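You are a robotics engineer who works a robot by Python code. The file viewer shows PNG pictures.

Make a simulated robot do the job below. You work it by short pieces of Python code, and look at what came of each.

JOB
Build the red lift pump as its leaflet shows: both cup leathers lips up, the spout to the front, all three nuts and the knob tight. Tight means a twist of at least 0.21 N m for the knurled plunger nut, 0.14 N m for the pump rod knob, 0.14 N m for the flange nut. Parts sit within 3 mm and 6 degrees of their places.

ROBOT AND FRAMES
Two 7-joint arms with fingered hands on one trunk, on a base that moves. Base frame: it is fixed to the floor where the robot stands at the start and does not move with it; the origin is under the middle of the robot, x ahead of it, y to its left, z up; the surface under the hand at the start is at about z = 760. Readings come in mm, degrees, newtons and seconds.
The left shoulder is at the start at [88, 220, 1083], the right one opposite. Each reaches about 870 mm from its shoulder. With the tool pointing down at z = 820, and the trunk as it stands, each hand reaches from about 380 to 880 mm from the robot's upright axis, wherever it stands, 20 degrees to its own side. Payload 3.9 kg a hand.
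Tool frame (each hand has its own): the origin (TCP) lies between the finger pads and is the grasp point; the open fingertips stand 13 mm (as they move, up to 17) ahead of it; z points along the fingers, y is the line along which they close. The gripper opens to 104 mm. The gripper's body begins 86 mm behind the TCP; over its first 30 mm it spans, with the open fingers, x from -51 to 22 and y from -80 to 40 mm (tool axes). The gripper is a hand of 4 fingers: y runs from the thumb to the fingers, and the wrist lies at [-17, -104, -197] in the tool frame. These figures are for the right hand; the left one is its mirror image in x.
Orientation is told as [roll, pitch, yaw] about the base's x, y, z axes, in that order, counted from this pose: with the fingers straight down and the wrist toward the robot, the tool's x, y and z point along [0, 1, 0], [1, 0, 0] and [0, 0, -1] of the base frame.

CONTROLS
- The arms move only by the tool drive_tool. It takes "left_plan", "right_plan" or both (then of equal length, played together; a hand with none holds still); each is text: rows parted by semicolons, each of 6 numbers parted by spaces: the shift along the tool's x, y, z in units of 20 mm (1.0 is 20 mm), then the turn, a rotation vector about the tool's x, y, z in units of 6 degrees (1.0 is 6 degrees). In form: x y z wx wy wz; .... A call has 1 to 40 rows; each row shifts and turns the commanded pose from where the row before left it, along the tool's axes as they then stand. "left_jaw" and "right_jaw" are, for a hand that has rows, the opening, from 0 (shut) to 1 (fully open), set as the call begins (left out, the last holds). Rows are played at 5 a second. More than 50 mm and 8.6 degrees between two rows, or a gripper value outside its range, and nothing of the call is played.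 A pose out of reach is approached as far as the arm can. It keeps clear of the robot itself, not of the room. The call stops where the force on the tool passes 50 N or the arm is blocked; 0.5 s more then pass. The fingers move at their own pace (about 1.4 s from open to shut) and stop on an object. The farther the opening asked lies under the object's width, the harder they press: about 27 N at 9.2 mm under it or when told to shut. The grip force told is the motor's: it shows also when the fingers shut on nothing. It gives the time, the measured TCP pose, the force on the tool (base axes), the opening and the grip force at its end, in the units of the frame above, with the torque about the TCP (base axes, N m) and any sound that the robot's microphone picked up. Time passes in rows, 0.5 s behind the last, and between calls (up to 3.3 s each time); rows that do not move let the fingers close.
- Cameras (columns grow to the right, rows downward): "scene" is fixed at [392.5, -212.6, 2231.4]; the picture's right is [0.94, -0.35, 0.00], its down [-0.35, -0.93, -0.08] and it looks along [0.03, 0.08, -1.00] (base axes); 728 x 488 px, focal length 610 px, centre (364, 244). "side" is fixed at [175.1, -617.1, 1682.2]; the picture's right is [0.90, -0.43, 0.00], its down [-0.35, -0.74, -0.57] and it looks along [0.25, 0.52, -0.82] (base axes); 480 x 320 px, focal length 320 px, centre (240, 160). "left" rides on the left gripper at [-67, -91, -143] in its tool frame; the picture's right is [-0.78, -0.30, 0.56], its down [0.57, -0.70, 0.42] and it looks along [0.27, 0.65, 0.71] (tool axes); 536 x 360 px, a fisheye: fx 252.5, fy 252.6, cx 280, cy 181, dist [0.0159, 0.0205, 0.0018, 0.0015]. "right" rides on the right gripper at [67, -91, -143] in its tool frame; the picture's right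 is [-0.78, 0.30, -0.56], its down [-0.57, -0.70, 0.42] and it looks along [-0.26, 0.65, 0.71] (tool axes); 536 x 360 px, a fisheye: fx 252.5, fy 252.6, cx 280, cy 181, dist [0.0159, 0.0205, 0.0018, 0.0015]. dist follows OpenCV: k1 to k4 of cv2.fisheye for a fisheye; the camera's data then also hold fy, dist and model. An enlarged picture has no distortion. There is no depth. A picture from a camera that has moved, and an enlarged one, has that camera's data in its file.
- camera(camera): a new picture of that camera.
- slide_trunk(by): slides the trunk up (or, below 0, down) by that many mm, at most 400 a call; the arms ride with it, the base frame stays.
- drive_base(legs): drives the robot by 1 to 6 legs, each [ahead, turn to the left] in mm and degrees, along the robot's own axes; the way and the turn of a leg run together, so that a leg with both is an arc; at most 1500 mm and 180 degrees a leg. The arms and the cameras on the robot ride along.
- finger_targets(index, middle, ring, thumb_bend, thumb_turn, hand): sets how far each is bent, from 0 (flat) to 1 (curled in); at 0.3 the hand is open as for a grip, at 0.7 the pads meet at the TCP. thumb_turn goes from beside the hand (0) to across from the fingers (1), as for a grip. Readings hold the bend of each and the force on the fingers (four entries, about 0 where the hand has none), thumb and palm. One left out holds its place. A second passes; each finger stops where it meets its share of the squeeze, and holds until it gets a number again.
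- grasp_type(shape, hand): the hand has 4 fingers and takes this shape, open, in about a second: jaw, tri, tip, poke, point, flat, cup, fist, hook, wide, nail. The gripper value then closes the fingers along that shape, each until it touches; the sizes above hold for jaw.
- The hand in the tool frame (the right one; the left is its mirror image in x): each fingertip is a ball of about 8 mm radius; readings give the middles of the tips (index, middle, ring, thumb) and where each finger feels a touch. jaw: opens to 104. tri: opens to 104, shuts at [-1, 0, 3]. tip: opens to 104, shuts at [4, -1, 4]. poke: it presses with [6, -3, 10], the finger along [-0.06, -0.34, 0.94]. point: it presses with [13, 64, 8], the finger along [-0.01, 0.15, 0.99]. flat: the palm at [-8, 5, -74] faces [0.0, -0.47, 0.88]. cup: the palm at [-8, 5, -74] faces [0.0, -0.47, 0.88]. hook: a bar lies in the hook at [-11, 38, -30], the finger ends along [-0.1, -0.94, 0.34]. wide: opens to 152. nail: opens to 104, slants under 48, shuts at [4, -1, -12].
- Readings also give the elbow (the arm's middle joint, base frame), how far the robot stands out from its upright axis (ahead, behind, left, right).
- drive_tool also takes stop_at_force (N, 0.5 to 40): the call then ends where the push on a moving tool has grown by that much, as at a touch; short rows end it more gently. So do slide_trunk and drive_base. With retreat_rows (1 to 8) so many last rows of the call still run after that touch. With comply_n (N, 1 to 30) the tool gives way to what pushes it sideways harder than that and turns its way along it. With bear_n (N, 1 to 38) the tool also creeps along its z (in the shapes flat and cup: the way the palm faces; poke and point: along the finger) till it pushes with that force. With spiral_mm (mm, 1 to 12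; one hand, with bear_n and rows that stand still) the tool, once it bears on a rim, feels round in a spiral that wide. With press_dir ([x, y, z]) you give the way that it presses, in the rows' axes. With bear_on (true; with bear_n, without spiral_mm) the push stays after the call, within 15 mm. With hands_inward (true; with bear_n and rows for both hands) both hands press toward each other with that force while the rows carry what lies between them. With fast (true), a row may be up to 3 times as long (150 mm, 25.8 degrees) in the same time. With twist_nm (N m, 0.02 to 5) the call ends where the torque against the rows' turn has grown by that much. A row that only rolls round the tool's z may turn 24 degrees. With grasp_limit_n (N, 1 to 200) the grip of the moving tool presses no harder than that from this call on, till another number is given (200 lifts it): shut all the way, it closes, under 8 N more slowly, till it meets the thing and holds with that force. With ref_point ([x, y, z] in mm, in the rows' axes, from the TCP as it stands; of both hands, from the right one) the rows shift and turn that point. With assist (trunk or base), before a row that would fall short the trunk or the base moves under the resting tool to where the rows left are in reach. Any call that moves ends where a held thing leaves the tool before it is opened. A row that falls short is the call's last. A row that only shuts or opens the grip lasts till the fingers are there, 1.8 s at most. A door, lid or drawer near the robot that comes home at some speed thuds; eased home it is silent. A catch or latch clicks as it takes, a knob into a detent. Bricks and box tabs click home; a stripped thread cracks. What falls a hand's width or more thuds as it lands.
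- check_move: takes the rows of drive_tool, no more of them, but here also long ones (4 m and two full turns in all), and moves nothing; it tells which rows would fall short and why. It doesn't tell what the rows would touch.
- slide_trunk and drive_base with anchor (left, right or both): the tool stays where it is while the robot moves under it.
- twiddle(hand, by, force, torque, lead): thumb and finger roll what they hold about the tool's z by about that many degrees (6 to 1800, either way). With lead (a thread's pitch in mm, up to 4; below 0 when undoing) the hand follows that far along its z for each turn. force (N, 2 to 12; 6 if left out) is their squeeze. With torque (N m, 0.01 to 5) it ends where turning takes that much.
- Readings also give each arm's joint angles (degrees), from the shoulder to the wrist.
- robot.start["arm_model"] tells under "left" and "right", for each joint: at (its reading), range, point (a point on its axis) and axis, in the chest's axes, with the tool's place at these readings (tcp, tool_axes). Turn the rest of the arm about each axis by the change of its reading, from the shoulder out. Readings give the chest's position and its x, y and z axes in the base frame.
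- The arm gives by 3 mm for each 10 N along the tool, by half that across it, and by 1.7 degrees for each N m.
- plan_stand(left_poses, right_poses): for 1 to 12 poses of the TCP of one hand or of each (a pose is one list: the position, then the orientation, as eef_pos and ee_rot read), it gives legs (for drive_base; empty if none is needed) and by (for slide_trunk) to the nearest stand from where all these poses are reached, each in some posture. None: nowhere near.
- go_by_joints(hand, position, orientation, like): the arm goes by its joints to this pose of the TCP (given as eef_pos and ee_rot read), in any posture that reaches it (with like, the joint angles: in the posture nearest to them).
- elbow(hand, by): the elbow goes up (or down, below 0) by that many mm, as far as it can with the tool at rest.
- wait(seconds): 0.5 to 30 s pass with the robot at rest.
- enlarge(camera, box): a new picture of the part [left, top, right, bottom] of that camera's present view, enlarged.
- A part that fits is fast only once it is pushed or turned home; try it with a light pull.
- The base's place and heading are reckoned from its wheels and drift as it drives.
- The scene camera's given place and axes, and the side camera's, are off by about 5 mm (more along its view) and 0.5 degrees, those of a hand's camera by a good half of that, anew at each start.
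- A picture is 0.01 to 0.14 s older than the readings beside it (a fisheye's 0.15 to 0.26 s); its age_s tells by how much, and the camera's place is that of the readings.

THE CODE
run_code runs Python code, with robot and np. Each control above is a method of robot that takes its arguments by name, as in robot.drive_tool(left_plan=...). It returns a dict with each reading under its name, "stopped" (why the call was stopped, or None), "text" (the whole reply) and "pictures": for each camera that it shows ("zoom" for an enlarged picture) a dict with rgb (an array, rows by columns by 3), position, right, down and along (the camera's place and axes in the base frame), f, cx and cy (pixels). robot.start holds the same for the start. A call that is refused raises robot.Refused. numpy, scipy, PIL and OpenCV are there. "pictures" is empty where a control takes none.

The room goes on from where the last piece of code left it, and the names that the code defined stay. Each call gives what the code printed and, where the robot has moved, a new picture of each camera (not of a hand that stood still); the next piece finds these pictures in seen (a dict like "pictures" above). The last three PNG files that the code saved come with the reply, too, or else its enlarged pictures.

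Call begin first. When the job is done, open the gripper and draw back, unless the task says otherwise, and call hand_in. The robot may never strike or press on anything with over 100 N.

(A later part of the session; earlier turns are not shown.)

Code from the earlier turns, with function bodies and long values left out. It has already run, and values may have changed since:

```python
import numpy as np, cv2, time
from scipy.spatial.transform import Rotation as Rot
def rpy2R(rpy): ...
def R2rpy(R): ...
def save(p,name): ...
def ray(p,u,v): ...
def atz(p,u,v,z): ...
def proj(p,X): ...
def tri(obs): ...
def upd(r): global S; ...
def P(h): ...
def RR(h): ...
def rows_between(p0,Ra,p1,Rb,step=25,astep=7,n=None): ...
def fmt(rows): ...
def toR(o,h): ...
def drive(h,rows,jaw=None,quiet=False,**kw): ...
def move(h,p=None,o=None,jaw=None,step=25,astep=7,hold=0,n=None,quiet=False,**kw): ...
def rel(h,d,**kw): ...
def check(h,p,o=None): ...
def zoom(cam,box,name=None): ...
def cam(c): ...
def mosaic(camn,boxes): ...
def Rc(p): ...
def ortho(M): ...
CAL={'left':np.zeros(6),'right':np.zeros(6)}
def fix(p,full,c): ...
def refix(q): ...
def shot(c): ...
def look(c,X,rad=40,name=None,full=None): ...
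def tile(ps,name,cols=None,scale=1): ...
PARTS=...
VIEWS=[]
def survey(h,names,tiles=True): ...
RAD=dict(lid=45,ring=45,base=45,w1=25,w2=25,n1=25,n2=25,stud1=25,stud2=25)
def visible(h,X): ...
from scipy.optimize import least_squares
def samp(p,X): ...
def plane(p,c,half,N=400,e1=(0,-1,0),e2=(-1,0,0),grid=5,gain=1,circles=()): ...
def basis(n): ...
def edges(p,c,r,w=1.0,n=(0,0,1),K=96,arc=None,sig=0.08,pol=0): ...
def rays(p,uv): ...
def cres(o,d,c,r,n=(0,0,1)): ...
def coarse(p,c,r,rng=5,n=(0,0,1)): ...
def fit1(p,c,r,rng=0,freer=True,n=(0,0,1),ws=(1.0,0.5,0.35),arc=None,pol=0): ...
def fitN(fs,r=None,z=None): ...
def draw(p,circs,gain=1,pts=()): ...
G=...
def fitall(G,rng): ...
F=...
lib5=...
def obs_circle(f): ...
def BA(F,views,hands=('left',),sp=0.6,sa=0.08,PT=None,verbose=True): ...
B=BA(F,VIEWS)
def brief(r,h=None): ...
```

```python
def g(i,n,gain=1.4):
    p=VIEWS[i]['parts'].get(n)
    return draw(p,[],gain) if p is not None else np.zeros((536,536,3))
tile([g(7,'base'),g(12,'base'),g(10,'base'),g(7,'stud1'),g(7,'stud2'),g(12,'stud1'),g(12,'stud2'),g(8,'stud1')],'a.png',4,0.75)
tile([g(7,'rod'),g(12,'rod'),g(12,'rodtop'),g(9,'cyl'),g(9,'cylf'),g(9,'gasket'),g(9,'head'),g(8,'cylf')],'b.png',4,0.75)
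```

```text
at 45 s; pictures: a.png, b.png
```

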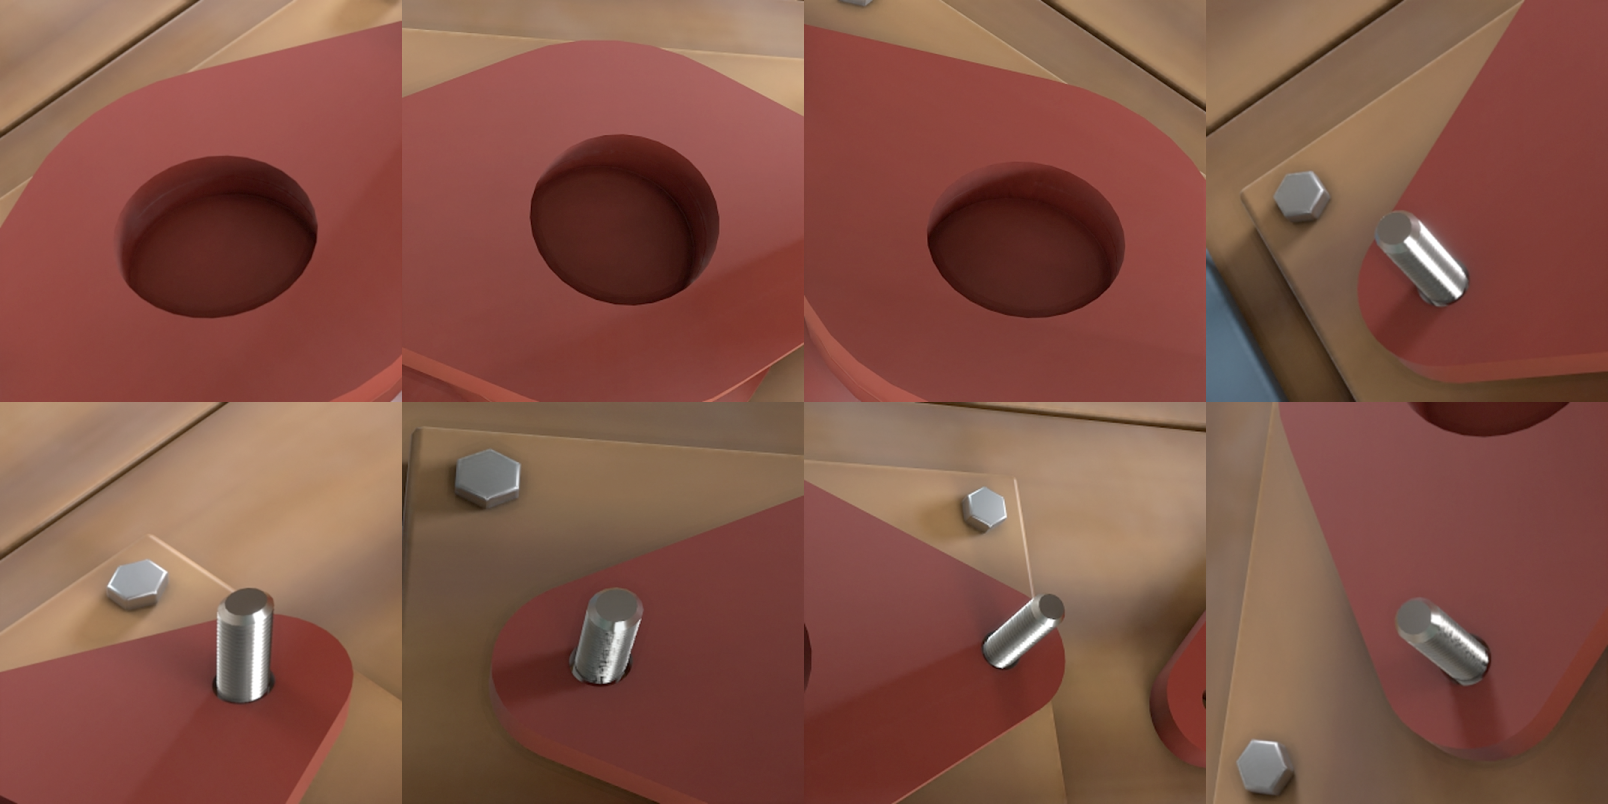

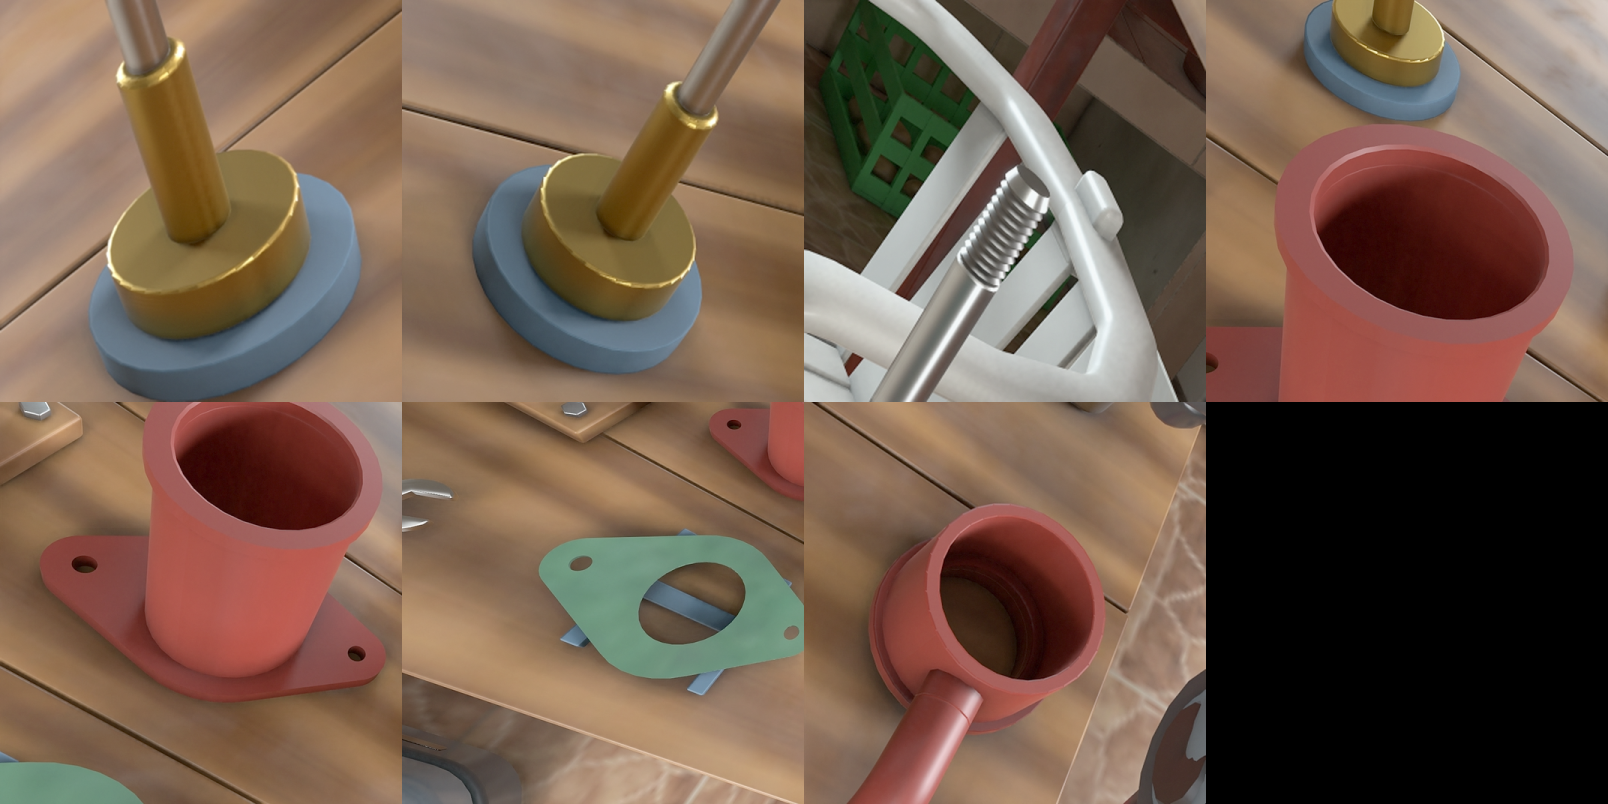

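```python
allR=['white','black','cage','weight','base','stud1','stud2','rod','rodtop','gasket','cyl','cylf','head']
for p,o,names in [([420,-150,1000],[-22,0,0],allR[:9]),([420,-180,1020],[0,-25,0],allR),([470,-330,1060],[0,0,70],allR),([480,-480,1000],[0,0,-25],allR[4:]),([560,-400,1040],[0,10,10],allR[4:]),([400,-430,960],[0,0,20],allR[4:])]:
    c=check('right',p,o)
    if not c.startswith('every'): print(p,o,c[:200]);continue
    move('right',p,o,hold=2)
    survey('right',names,tiles=False)
tile([v['full'] for v in VIEWS[13:]],'a.png',3)
```

```text
R pos [ 420.4 -146.9  998.9] rot [-21.8  -0.1   0. ] F [ 0.06  0.1  -0.02] T [0.01 0.   0.02] w 103.8 gf 0.0 t 46.5
8 0 10.0s
R pos [ 416.2 -181.5 1019.5] rot [  0.  -24.5   0. ] F [ 0.08 -0.11  0.29] T [ 0.01  0.   -0.01] w 103.8 gf 0.1 t 48.6
10 0 13.4s
R pos [ 469.4 -329.1 1060.3] rot [ 0.  -0.2 70.1] F [ 0.09 -0.69  0.45] T [ 0.02  0.   -0.02] w 103.8 gf 0.0 t 51.4
13 0 19.6s
R pos [ 480.  -482.  1000.7] rot [ -0.2  -0.4 -25.3] F [ 0.36 -0.18  0.07] T [ 0.01 -0.01 -0.01] w 103.8 gf 0.0 t 55.0
5 0 9.6s
R pos [ 561.9 -400.9 1040.1] rot [ 0.  10.4 10. ] F [ 0.06 -0.2   0.1 ] T [ 0.04 -0.01  0.01] w 103.8 gf 0.0 t 57.1
8 0 12.4s
R pos [ 401.6 -428.5  959.6] rot [ 0.2 -0.3 20.1] F [-0.51  0.37 -0.05] T [0.02 0.04 0.02] w 103.8 gf 0.1 t 59.4
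8 0 11.0s
at 59 s; pictures: scene, right, side, a.png
```

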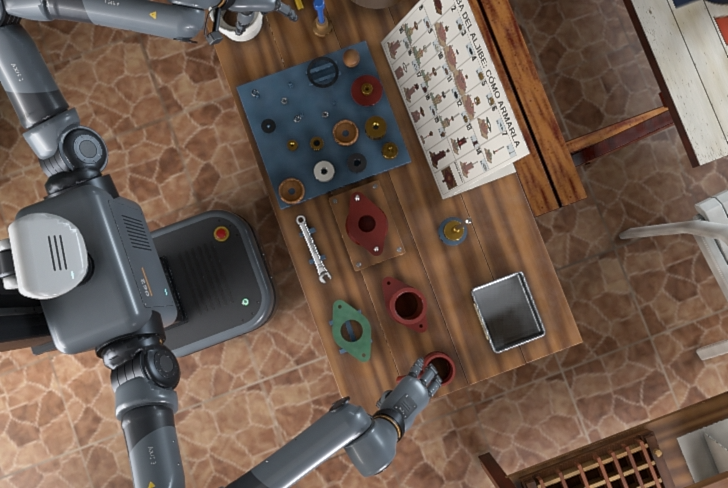

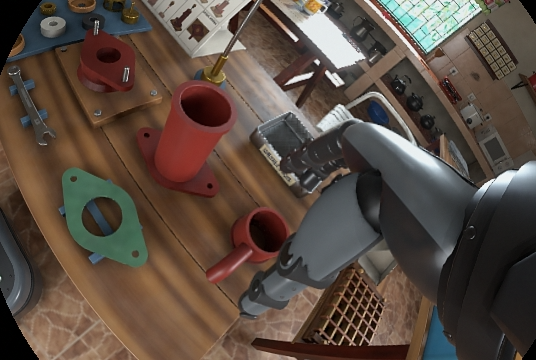

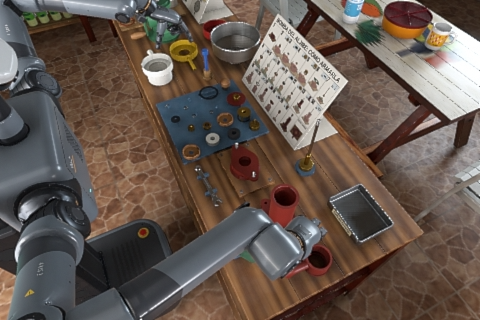

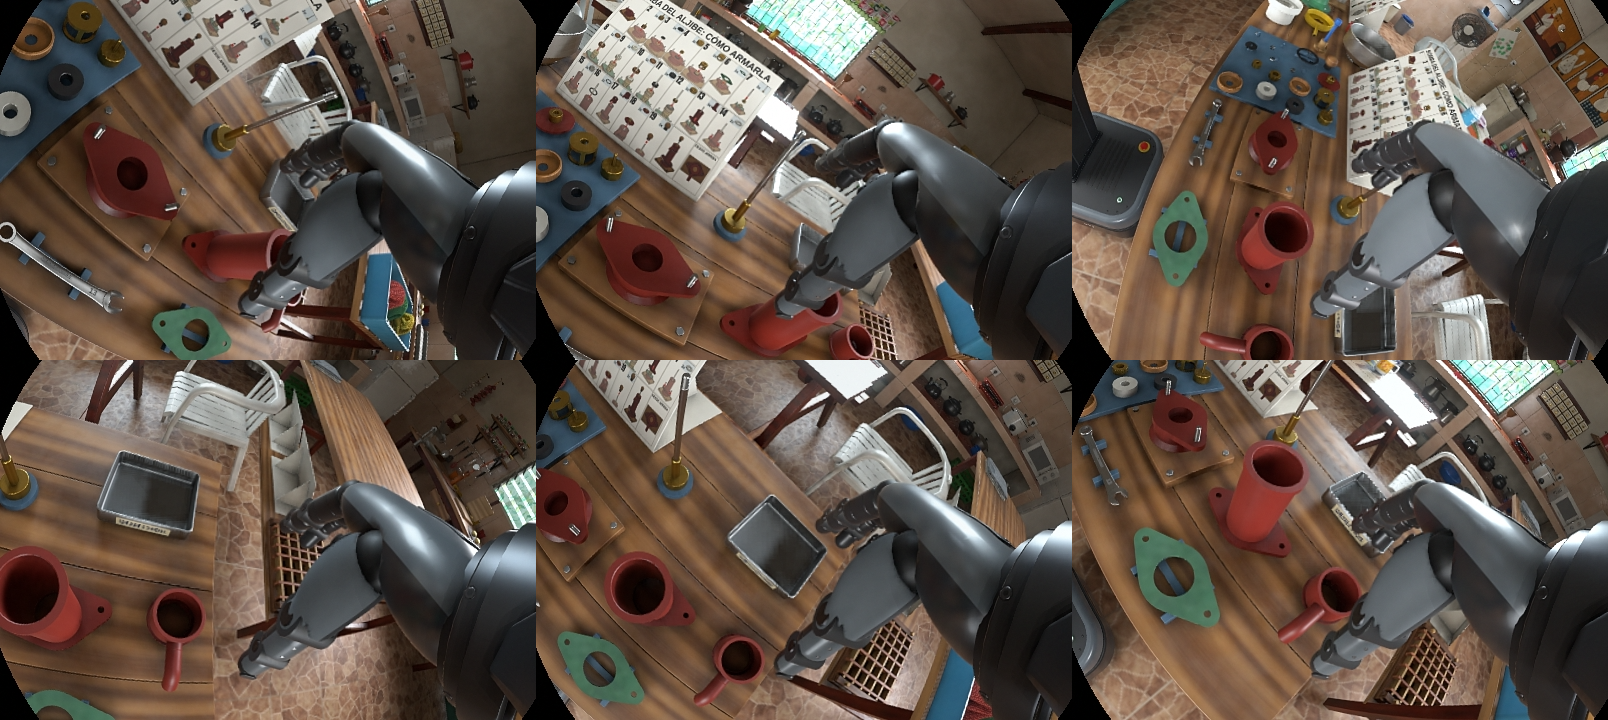

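```python
def pl(i,n,c,half,N=300,**k):
    p=VIEWS[i]['parts'].get(n)
    return plane(refix(p),c,half,N,gain=1.4,**k) if p is not None else np.zeros((N,N,3))
ims=[]
for n,c,half,vs in [('base',(458,-72,830),30,(7,8,10,12,13)),('stud1',(458,-14,850),15,(7,8,10,12,13)),('cyl',(478,-283,900),50,(9,15,16,17,18)),('gasket',(342,-270,775),85,(9,11,15,17,18)),('head',(498,-450,810),50,(9,15,16,17,18))]:
    ims+=[pl(i,n,c,half) for i in vs]
tile(ims,'a.png',5)
```

```text
at 59 s; pictures: a.png
```

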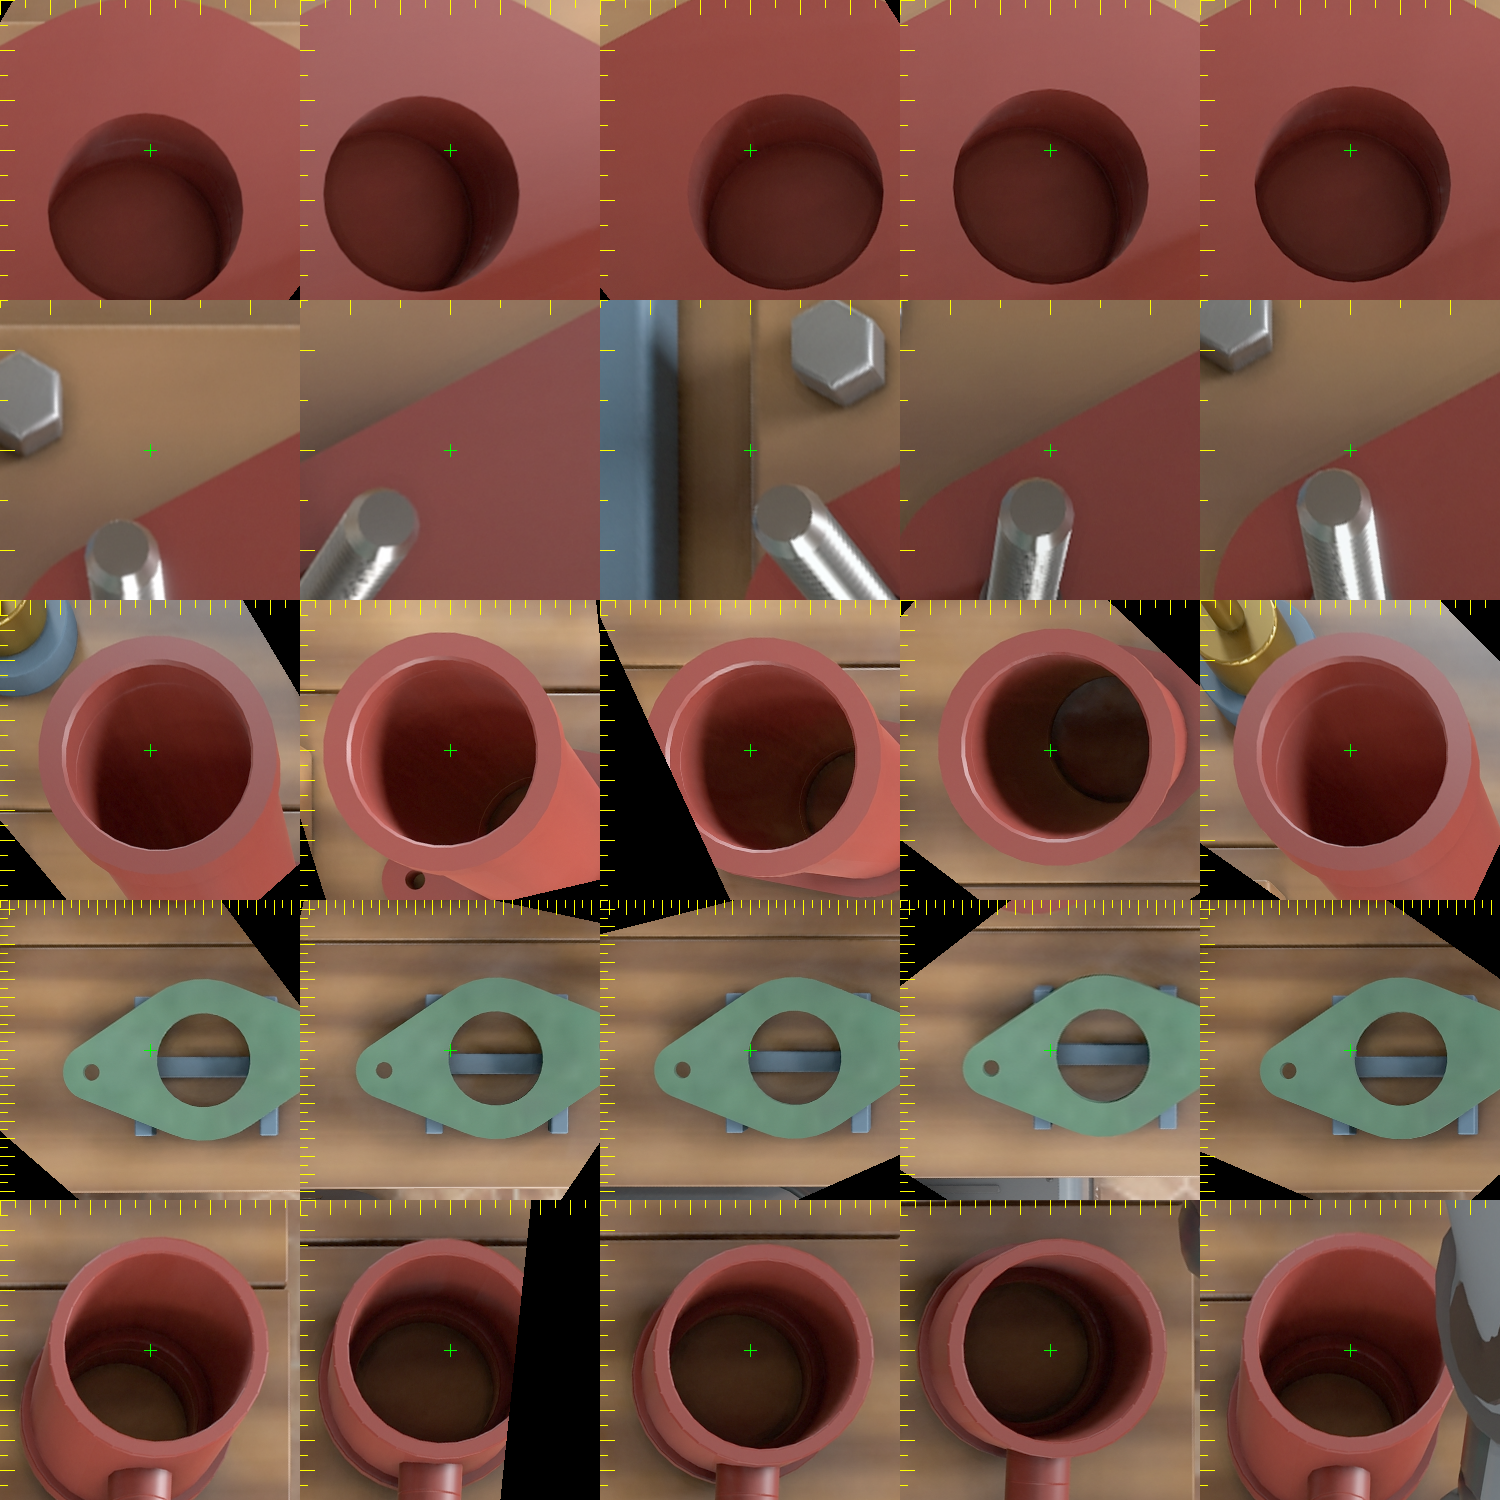

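```python
G={n:[c[:3].copy(),c[3],n] for n,c in B['C'].items()}
G.update(bore=[np.array([452,-72,826.]),19.6,'base'],stud1=[np.array([452,-12,849.]),2.8,'stud1'],stud2=[np.array([452,-132,849.]),2.8,'stud2'],cyl=[np.array([478,-285,900.]),39.5,'cyl'],gasket=[np.array([337,-299,775.]),26.4,'gasket'],head=[np.array([497,-452,814.]),31,'head'],
 gh1=[np.array([330,-234,775.]),4.6,'gasket'],w1=[np.array([312,329,770.3]),8.05,'w1'])
def fitall(G,rng,tol=1.0,mininl=0.6):
    F={}
    for n,(c,r,key) in G.items():
        fs=[]
        for i,V in enumerate(VIEWS):
            if key not in V['parts']: continue
            f=fit1(refix(V['parts'][key]),c,r,rng=rng,ws=(1.0,0.5,0.35) if r>3.5 else (0.5,0.35,0.3))
            if f is None: continue
            f['i']=i
            if f['inl']>mininl and abs(f['r']-r)<min(tol,0.12*r): fs.append(f)
        F[n]=fs
    return F
def prune(F,thr):
    for n,fs in F.items():
        while len(fs)>2:
            c,r,e=fitN(fs);es=[np.sqrt(np.mean(cres(*rays(refix(f['p']),f['uv']),c,r)**2)) for f in fs]
            if max(es)<thr:break
            fs.pop(int(np.argmax(es)))
F=fitall(G,6);prune(F,3.5)
for n in F: print(n,[(f['i'],round(float(f['inl']),2)) for f in F[n]])
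B=BA({n:F[n] for n in F if not n.startswith('stud')},VIEWS,hands=('left','right'))
```

```text
white [(0, 0.98), (1, 0.96), (2, 0.99), (3, 0.91), (4, 0.99), (5, 0.89), (6, 0.98), (7, 0.73), (8, 0.88), (10, 0.95), (11, 0.95), (12, 0.94), (13, 0.69), (15, 0.89)]
weight [(0, 1.0), (1, 0.98), (2, 1.0), (3, 1.0), (4, 0.98), (5, 0.97), (7, 0.98), (11, 0.98), (15, 0.82)]
disc [(0, 0.99), (2, 1.0), (4, 0.77), (5, 0.89)]
cage [(0, 0.99), (1, 0.97), (2, 0.97), (3, 0.98), (4, 0.72), (5, 0.97), (6, 0.97), (7, 0.73), (8, 0.9), (9, 0.64), (10, 0.95), (11, 0.85), (12, 0.97), (13, 0.97), (14, 0.99), (15, 0.71)]
w2 [(0, 1.0), (1, 0.71), (2, 0.96), (3, 0.97), (4, 0.95), (5, 0.96)]
black [(0, 0.97), (1, 1.0), (2, 0.98), (3, 0.98), (4, 0.98), (5, 0.99), (6, 0.98), (7, 1.0), (8, 0.84), (10, 0.99), (11, 0.96), (12, 0.99), (13, 0.98), (14, 0.99), (15, 0.76)]
bore [(7, 0.94), (8, 1.0), (10, 1.0), (12, 0.97), (13, 0.95), (14, 0.99)]
stud1 [(0, 0.67), (7, 0.89), (8, 0.85), (10, 0.91), (11, 1.0), (14, 0.92), (15, 0.65), (18, 0.64)]
stud2 [(7, 1.0), (8, 0.99), (9, 0.61), (10, 0.68), (11, 0.74), (12, 0.96), (13, 1.0), (15, 0.6), (17, 0.69), (18, 0.67)]
cyl [(9, 0.96), (11, 0.75), (14, 0.66), (15, 0.97), (16, 0.73), (17, 0.92), (18, 0.98)]
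gasket [(9, 0.83), (10, 0.88), (11, 0.93), (15, 0.75), (16, 0.72), (18, 0.62)]
head [(9, 0.89), (10, 0.65), (14, 0.75), (15, 0.75), (16, 0.92), (17, 0.96), (18, 0.84)]
gh1 [(9, 0.94), (10, 0.94), (11, 0.98), (15, 0.99), (17, 0.77), (18, 0.93)]
w1 [(0, 0.86)]
left [ 4.3   2.35  1.78 -0.09  0.15 -0.05] +- [0.54 0.46 0.58 0.05 0.04 0.05]
right [-2.84  1.77 -2.78 -0.13  0.06  0.2 ] +- [0.56 0.45 0.58 0.04 0.04 0.04]
 view 0 left [ 0.41 -0.85  1.57 -0.01  0.08  0.04]
 view 1 left [ 0.26 -0.28  0.86  0.05 -0.07  0.11]
 view 2 left [ 0.66 -0.05 -1.38  0.02  0.   -0.09]
 view 3 left [-0.32  0.35 -0.5   0.02 -0.12 -0.04]
 view 4 left [-0.23  0.04  1.37  0.06 -0.08 -0.08]
 view 5 left [-0.28  0.22 -0.35 -0.16 -0.05 -0.03]
 view 6 left [-0.2   0.04 -0.32  0.01  0.01 -0.03]
 view 7 left [ 0.38  0.12 -0.33  0.08  0.09 -0.01]
 view 8 left [-0.42  0.84 -1.18 -0.01 -0.02  0.11]
 view 9 right [ 0.74  0.46 -0.08 -0.08  0.09 -0.05]
 view 10 right [ 0.09  0.24  0.05 -0.02  0.04 -0.02]
 view 11 right [ 0.47  0.15  0.03 -0.05  0.01  0.11]
 view 12 right [-0.47  0.06  0.28  0.04  0.04 -0.14]
 view 13 right [-0.57 -0.24  0.09 -0.03 -0.02  0.02]
 view 14 right [-0.01 -0.44  0.5   0.04 -0.08 -0.01]
 view 15 right [-0.39 -0.43  0.27  0.1   0.09  0.11]
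 view 16 right [ 0.76 -0.29 -0.77  0.01  0.04  0.  ]
 view 17 right [-0.74 -0.04  0.41  0.06 -0.08  0.03]
 view 18 right [-0.14  0.11 -0.53 -0.03 -0.02 -0.05]
  white [403.99  83.82 784.9   23.93] +- [0.29 0.3  0.77]
  weight [354.04 171.55 780.84  12.93] +- [0.34 0.35 0.78]
  disc [315.74 235.55 780.52  18.  ] +- [0.38 0.4  0.8 ]
  cage [557.19 138.19 801.82  25.89] +- [0.34 0.35 0.77]
  w2 [387.68 231.48 770.48   8.01] +- [0.36 0.39 0.79]
  black [485.24  75.78 782.82  23.9 ] +- [0.3  0.3  0.77]
  bore [455.04 -73.99 810.83  20.86] +- [0.28 0.28 0.78]
  cyl [ 474.31 -283.42  898.09   39.86] +- [0.33 0.34 0.75]
  gasket [ 333.32 -297.77  772.51   26.58] +- [0.35 0.36 0.79]
  head [ 493.41 -450.65  811.92   31.05] +- [0.43 0.45 0.79]
  gh1 [ 326.59 -234.01  773.6     4.68] +- [0.32 0.33 0.79]
rms 0.08491763900460193
at 59 s; pictures: none, as the robot has not moved
```

```python
CAL.update(B['cal']);EV=B['E']
def applyE(q,e,t):
    q=dict(q);E=Rot.from_rotvec(np.radians(e[3:])).as_matrix()
    q['position']=t+e[:3]+E@(q['position']-t)
    for k in('right','down','along'): q[k]=E@q[k]
    return q
def vp(i,n):
    p=VIEWS[i]['parts'].get(n)
    return None if p is None else applyE(refix(p),EV[i],VIEWS[i]['pos'])
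def fitP(fs,r=None,z=None):
    R=[rays(f['p'],f['uv']) for f in fs];x0=np.r_[np.mean([f['c'] for f in fs],0),np.mean([f['r'] for f in fs])]
    def un(x): return np.r_[x[:2],x[2] if z is None else z],(x[3] if r is None else r)
    s=least_squares(lambda x:np.concatenate([cres(o,d,*un(x)) for o,d in R]),x0,loss='soft_l1',f_scale=0.1)
    c,rr=un(s.x);return c,rr,float(np.sqrt(np.mean(s.fun**2)))
def meas(ps,c,r,rng=4,tol=0.8,mininl=0.55,its=2,ws=None,label=''):
    c=np.array(c,float)
    for it in range(its):
        fs=[]
        for k,p in enumerate(ps):
            if p is None: continue
            f=fit1(p,c,r,rng=rng if it==0 else 0,ws=ws or((0.8,0.5,0.35) if r>3.5 and it==0 else (0.4,0.3)))
            if f and f['inl']>mininl and abs(f['r']-r)<min(tol,0.15*r): f['k']=k;fs.append(f)
        if len(fs)<2: print(label,'too few',len(fs));return None
        while True:
            c,r,e=fitP(fs);es=[np.sqrt(np.mean(cres(*rays(f['p'],f['uv']),c,r)**2)) for f in fs]
            if max(es)<0.25 or len(fs)<=2:break
            fs.pop(int(np.argmax(es)))
    print(label,c,'r %.2f rms %.2f'%(r,e),[f['k'] for f in fs]);return np.r_[c,r]
def allv(n): return [vp(i,n) for i in range(len(VIEWS))]
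M={n:c.copy() for n,c in B['C'].items()}
M['stud1']=meas(allv('stud1'),(455,-10,834),3,rng=6,label='stud1')
M['stud2']=meas(allv('stud2'),(455,-138,834),3,rng=6,label='stud2')
def plv(i,n,c,half,N=300,**k):
    p=vp(i,n);return plane(p,c,half,N,gain=1.4,**k) if p is not None else np.zeros((N,N,3))
ims=[]
for n,c,half,vs in [('seat',(569,72,785),30,(0,1,2,3,5)),('cup2',(484,158,780),40,(0,1,2,3,5)),('cup1',(316,67,780),40,(1,2,3,4,8)),('lid',(570,237,785),45,(0,2,3,5,6)),('ring',(484,319,780),45,(0,2,3,5,6))]:
    ims+=[plv(i,n,c,half) for i in vs]
tile(ims,'a.png',5)
```

```text
stud1 [455.2  -10.1  836.79] r 2.97 rms 0.13 [0, 7, 8, 9, 10, 11, 12, 13, 14, 15]
stud2 [ 454.97 -137.89  836.74] r 2.95 rms 0.10 [7, 8, 9, 10, 11, 12, 13, 14, 15, 18]
at 59 s; pictures: a.png
```

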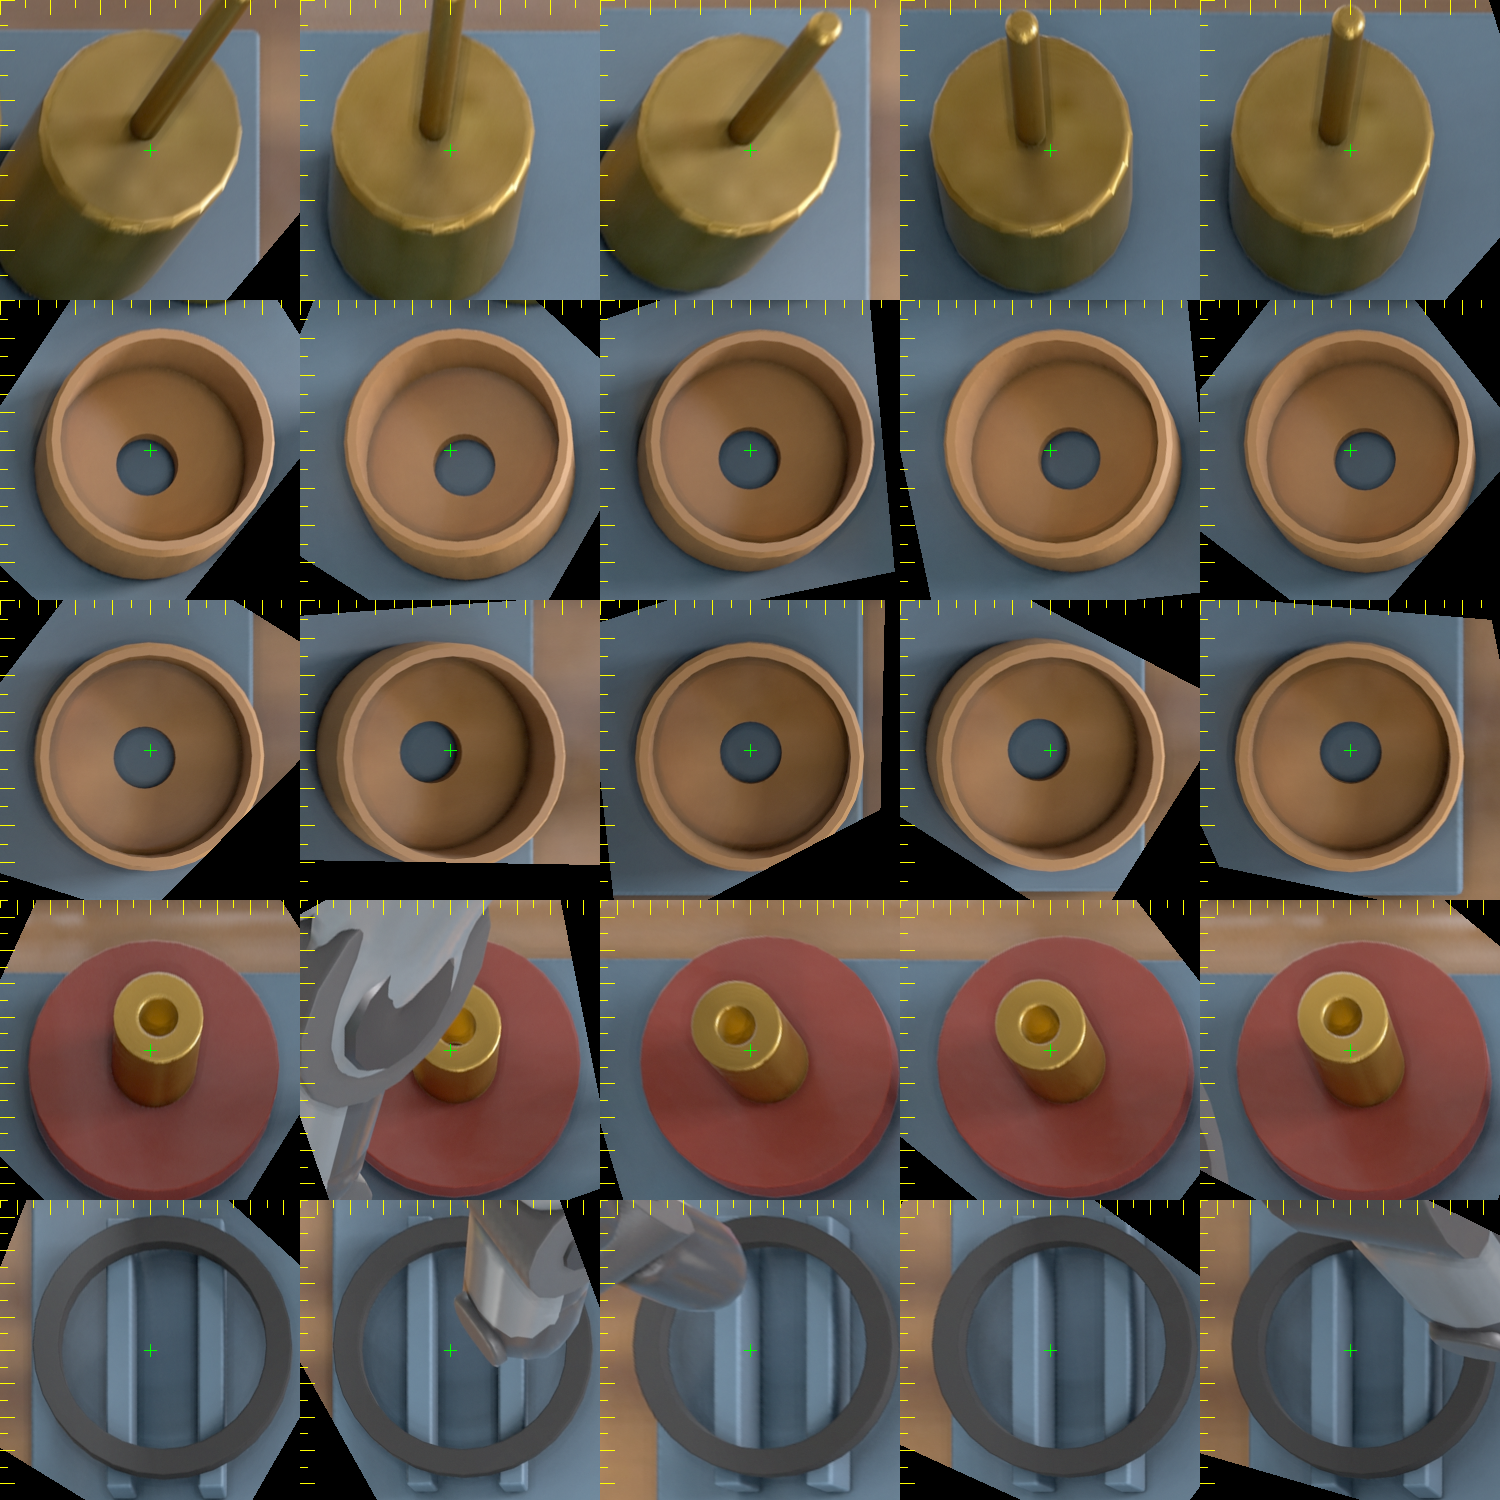

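```python
M['seat']=meas(allv('seat'),(572.5,74.5,785),20.2,rng=3,label='seat')
M['cup2']=meas(allv('cup2'),(486,155.5,780),26.3,rng=2,label='cup2 inner')
M['cup1']=meas(allv('cup1'),(314.5,66.5,780),26.3,rng=2,label='cup1 inner')
meas(allv('cup1'),(314.5,66.5,779),30.3,rng=2,label='cup1 outer')
meas(allv('cup2'),(486,155.5,771),8.2,rng=3,label='cup2 hole')
M['lid']=meas(allv('lid'),(573,234,776),38.5,rng=4,label='lid',tol=1.5)
M['bush']=meas(allv('lid'),(573,234,797),13,rng=4,label='bush')
M['ring']=meas(allv('ring'),(485,315,780),39,rng=2,label='ring')
meas(allv('ring'),(485,315,780),31,rng=2,label='ring in')
meas(allv('white'),M['white'][:3],9.5,rng=1,label='white hole');meas(allv('black'),M['black'][:3],9.5,rng=1,label='black hole');meas(allv('cage'),M['cage'][:3],7.8,rng=1,label='cage hole');meas(allv('weight'),M['weight'][:3],4.5,rng=1,label='weight hole')
meas(allv('disc'),M['disc'][:3],3.5,rng=1,label='disc hole');meas(allv('w2'),M['w2'][:3],4.3,rng=1,label='w hole')
meas(allv('cyl'),M['cyl'][:3],32,rng=1,label='cyl in');meas(allv('head'),M['head'][:3],36,rng=1,label='head out')
M['ch1']=meas(allv('cylf'),(470,-220,770),4.6,rng=8,label='cyl hole1');M['ch2']=meas(allv('cylf'),(480,-346,770),4.6,rng=8,label='cyl hole2')
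M['rod']=meas(allv('rod'),(647,-158,786),22,rng=6,label='rod disc',tol=2)
# side views on vertical planes through the axis
def side(p,c,half,N=400,**k):
    d=np.array(c,float)-p['position'];d[2]=0;d/=np.linalg.norm(d)
    return plane(p,c,half,N,e1=(d[1],-d[0],0),e2=(0,0,-1),gain=1.4,**k)
def sv(i,n,c,half,N=400):
    p=vp(i,n);return side(p,c,half,N) if p is not None else np.zeros((N,N,3))
tile([sv(0,'seat',(572.5,74.5,790),30),sv(11,'seat',(572.5,74.5,790),30),sv(0,'cage',(557.2,138.2,790),40),sv(0,'knob',(560,317,790),40),sv(7,'rod',(647,-158,800),50),sv(12,'rod',(647,-158,800),50),sv(12,'rodtop',(647,-158,990),25),sv(14,'rodtop',(647,-158,990),25)],'a.png',4)
```

```text
seat [570.16  75.62 787.25] r 20.02 rms 0.12 [0, 1, 2, 3, 5, 6, 7, 10, 11, 12]
cup2 inner [485.29 155.63 781.99] r 26.82 rms 0.07 [0, 1, 2, 3, 4, 5, 6]
cup1 inner [314.12  67.17 781.86] r 26.81 rms 0.09 [1, 2, 3, 4, 7, 8, 10, 11, 12]
cup1 outer [314.13  67.14 780.69] r 30.38 rms 0.09 [1, 2, 3, 4, 7, 8, 10, 11, 12]
cup2 hole [485.29 155.61 772.01] r 8.49 rms 0.05 [0, 1, 2, 3, 4, 5, 6]
lid [570.11 235.33 779.91] r 38.25 rms 0.14 [0, 1, 2, 3, 5, 6]
bush [571.36 235.93 792.81] r 13.23 rms 0.17 [1, 2, 3, 5, 6]
ring [485.31 315.17 780.37] r 38.77 rms 0.15 [0, 2, 3, 5, 6]
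ring in [485.39 315.23 780.24] r 31.04 rms 0.15 [0, 1, 2, 3, 5, 6]
white hole [403.95  83.81 784.97] r 9.52 rms 0.08 [1, 3, 4, 5, 6, 7, 8, 10, 11, 12, 13, 15]
black hole [485.25  75.76 782.89] r 9.54 rms 0.08 [0, 1, 2, 3, 4, 5, 6, 7, 8, 9, 10, 11, 12, 13, 14, 15]
cage hole [557.29 138.26 801.82] r 7.72 rms 0.12 [0, 1, 2, 3, 4, 5, 6, 7, 8, 9, 10, 11, 12, 13, 14, 15]
weight hole [354.03 171.56 780.96] r 4.56 rms 0.07 [0, 1, 2, 3, 4, 5, 7, 11, 15]
disc hole [315.83 235.66 780.38] r 3.33 rms 0.13 [0, 1, 2, 3, 4, 5]
w hole [387.68 231.49 770.54] r 4.30 rms 0.08 [0, 1, 2, 3, 4, 5]
cyl in [ 474.29 -283.37  898.21] r 32.06 rms 0.13 [9, 11, 14, 15, 16, 17, 18]
head out [ 493.73 -450.85  811.83] r 36.13 rms 0.16 [9, 12, 14, 15, 16, 17, 18]
cyl hole1 [ 471.7  -212.16  779.09] r 4.35 rms 0.17 [14, 17]
cyl hole2 [ 492.8  -344.8   758.37] r 4.66 rms 0.16 [9, 17, 18]
rod disc [ 644.86 -160.19  787.54] r 22.14 rms 0.15 [12, 13, 14, 17]
at 59 s; pictures: a.png
```

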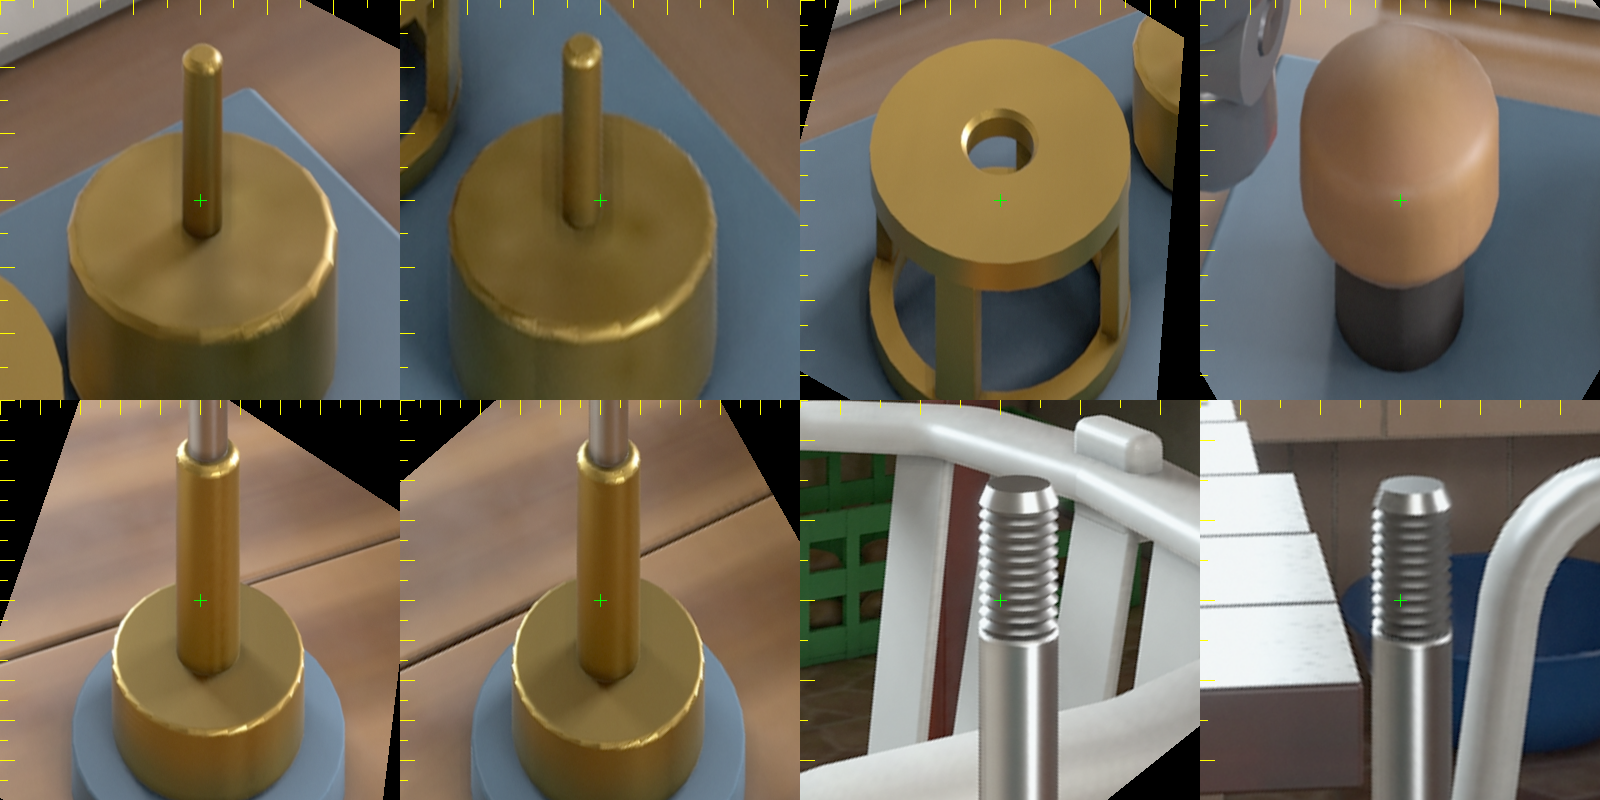

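```python
move('right',[420,-330,1050],[0,0,20],quiet=True)
move('left',[430,60,1000],[0,0,-20],hold=2)
move('right',[430,-200,960],[25,-10,10],hold=2)
upd(robot.grasp_type(shape='tip',hand='left'))
Z=[np.zeros(6)]
ims=[];TIP={}
for j in [0.8,0.6,0.5,0.4,0.3,0.2,0.1,0.0]:
    r=drive('left',Z*3,jaw=j,quiet=True,grasp_limit_n=10)
    t=np.array(r['left_fingertips']);TIP[j]=t
    print(j,r['left_gripper_width'],r['left_finger_force'],t[0],t[3],'mid',(t[0]+t[3])/2)
    if j in(0.6,0.3,0.0):
        X=P('left');ims+=[draw(look('left',X,45),[],1.4,[X+RR('left')@t[0],X+RR('left')@t[3]]),draw(look('right',X+[0,0,20],60),[],1.4,[X+RR('left')@t[0],X+RR('left')@t[3]])]
tile([ims[i] for i in(0,2,4,1,3,5)],'a.png',3)
```

```text
L pos [ 429.3   61.9 1002.3] rot [ -0.1   0.  -19.8] F [ 0.27 -0.04  0.05] T [-0.03 -0.01  0.01] w 98.2 gf 0.0 t 64.4
R pos [ 429.8 -200.1  960. ] rot [25.1 -9.7 10. ] F [0.5  0.43 0.19] T [0.01 0.   0.  ] w 103.8 gf 0.1 t 66.2
0.8 84.9 0.0 [-9.8 48.   5.1] [  0.3 -50.4   3.7] mid [-4.75 -1.2   4.4 ]
0.6 63.5 0.0 [-10.1  36.8   3.9] [ -0.1 -40.3   3. ] mid [-5.1  -1.75  3.45]
0.5 52.0 0.0 [-9.9 33.6  4.3] [  0.3 -34.2   2.7] mid [-4.8 -0.3  3.5]
0.4 42.2 0.0 [-9.7 28.6  4.8] [  0.2 -28.7   3.1] mid [-4.75 -0.05  3.95]
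0.3 29.2 0.1 [-9.2 21.5  4. ] [  0.8 -23.7   3.4] mid [-4.2 -1.1  3.7]
0.2 20.0 0.0 [-8.  16.7  3.8] [  0.1 -18.8   2.7] mid [-3.95 -1.05  3.25]
0.1 10.0 0.1 [-8.  12.1  4.8] [ -0.3 -13.9   3.2] mid [-4.15 -0.9   4.  ]
0.0 0.1 10.0 [-7.5  4.5  4.2] [ 1.9 -4.7  2.2] mid [-2.8 -0.1  3.2]
at 77 s; pictures: scene, right, left, side, a.png
```

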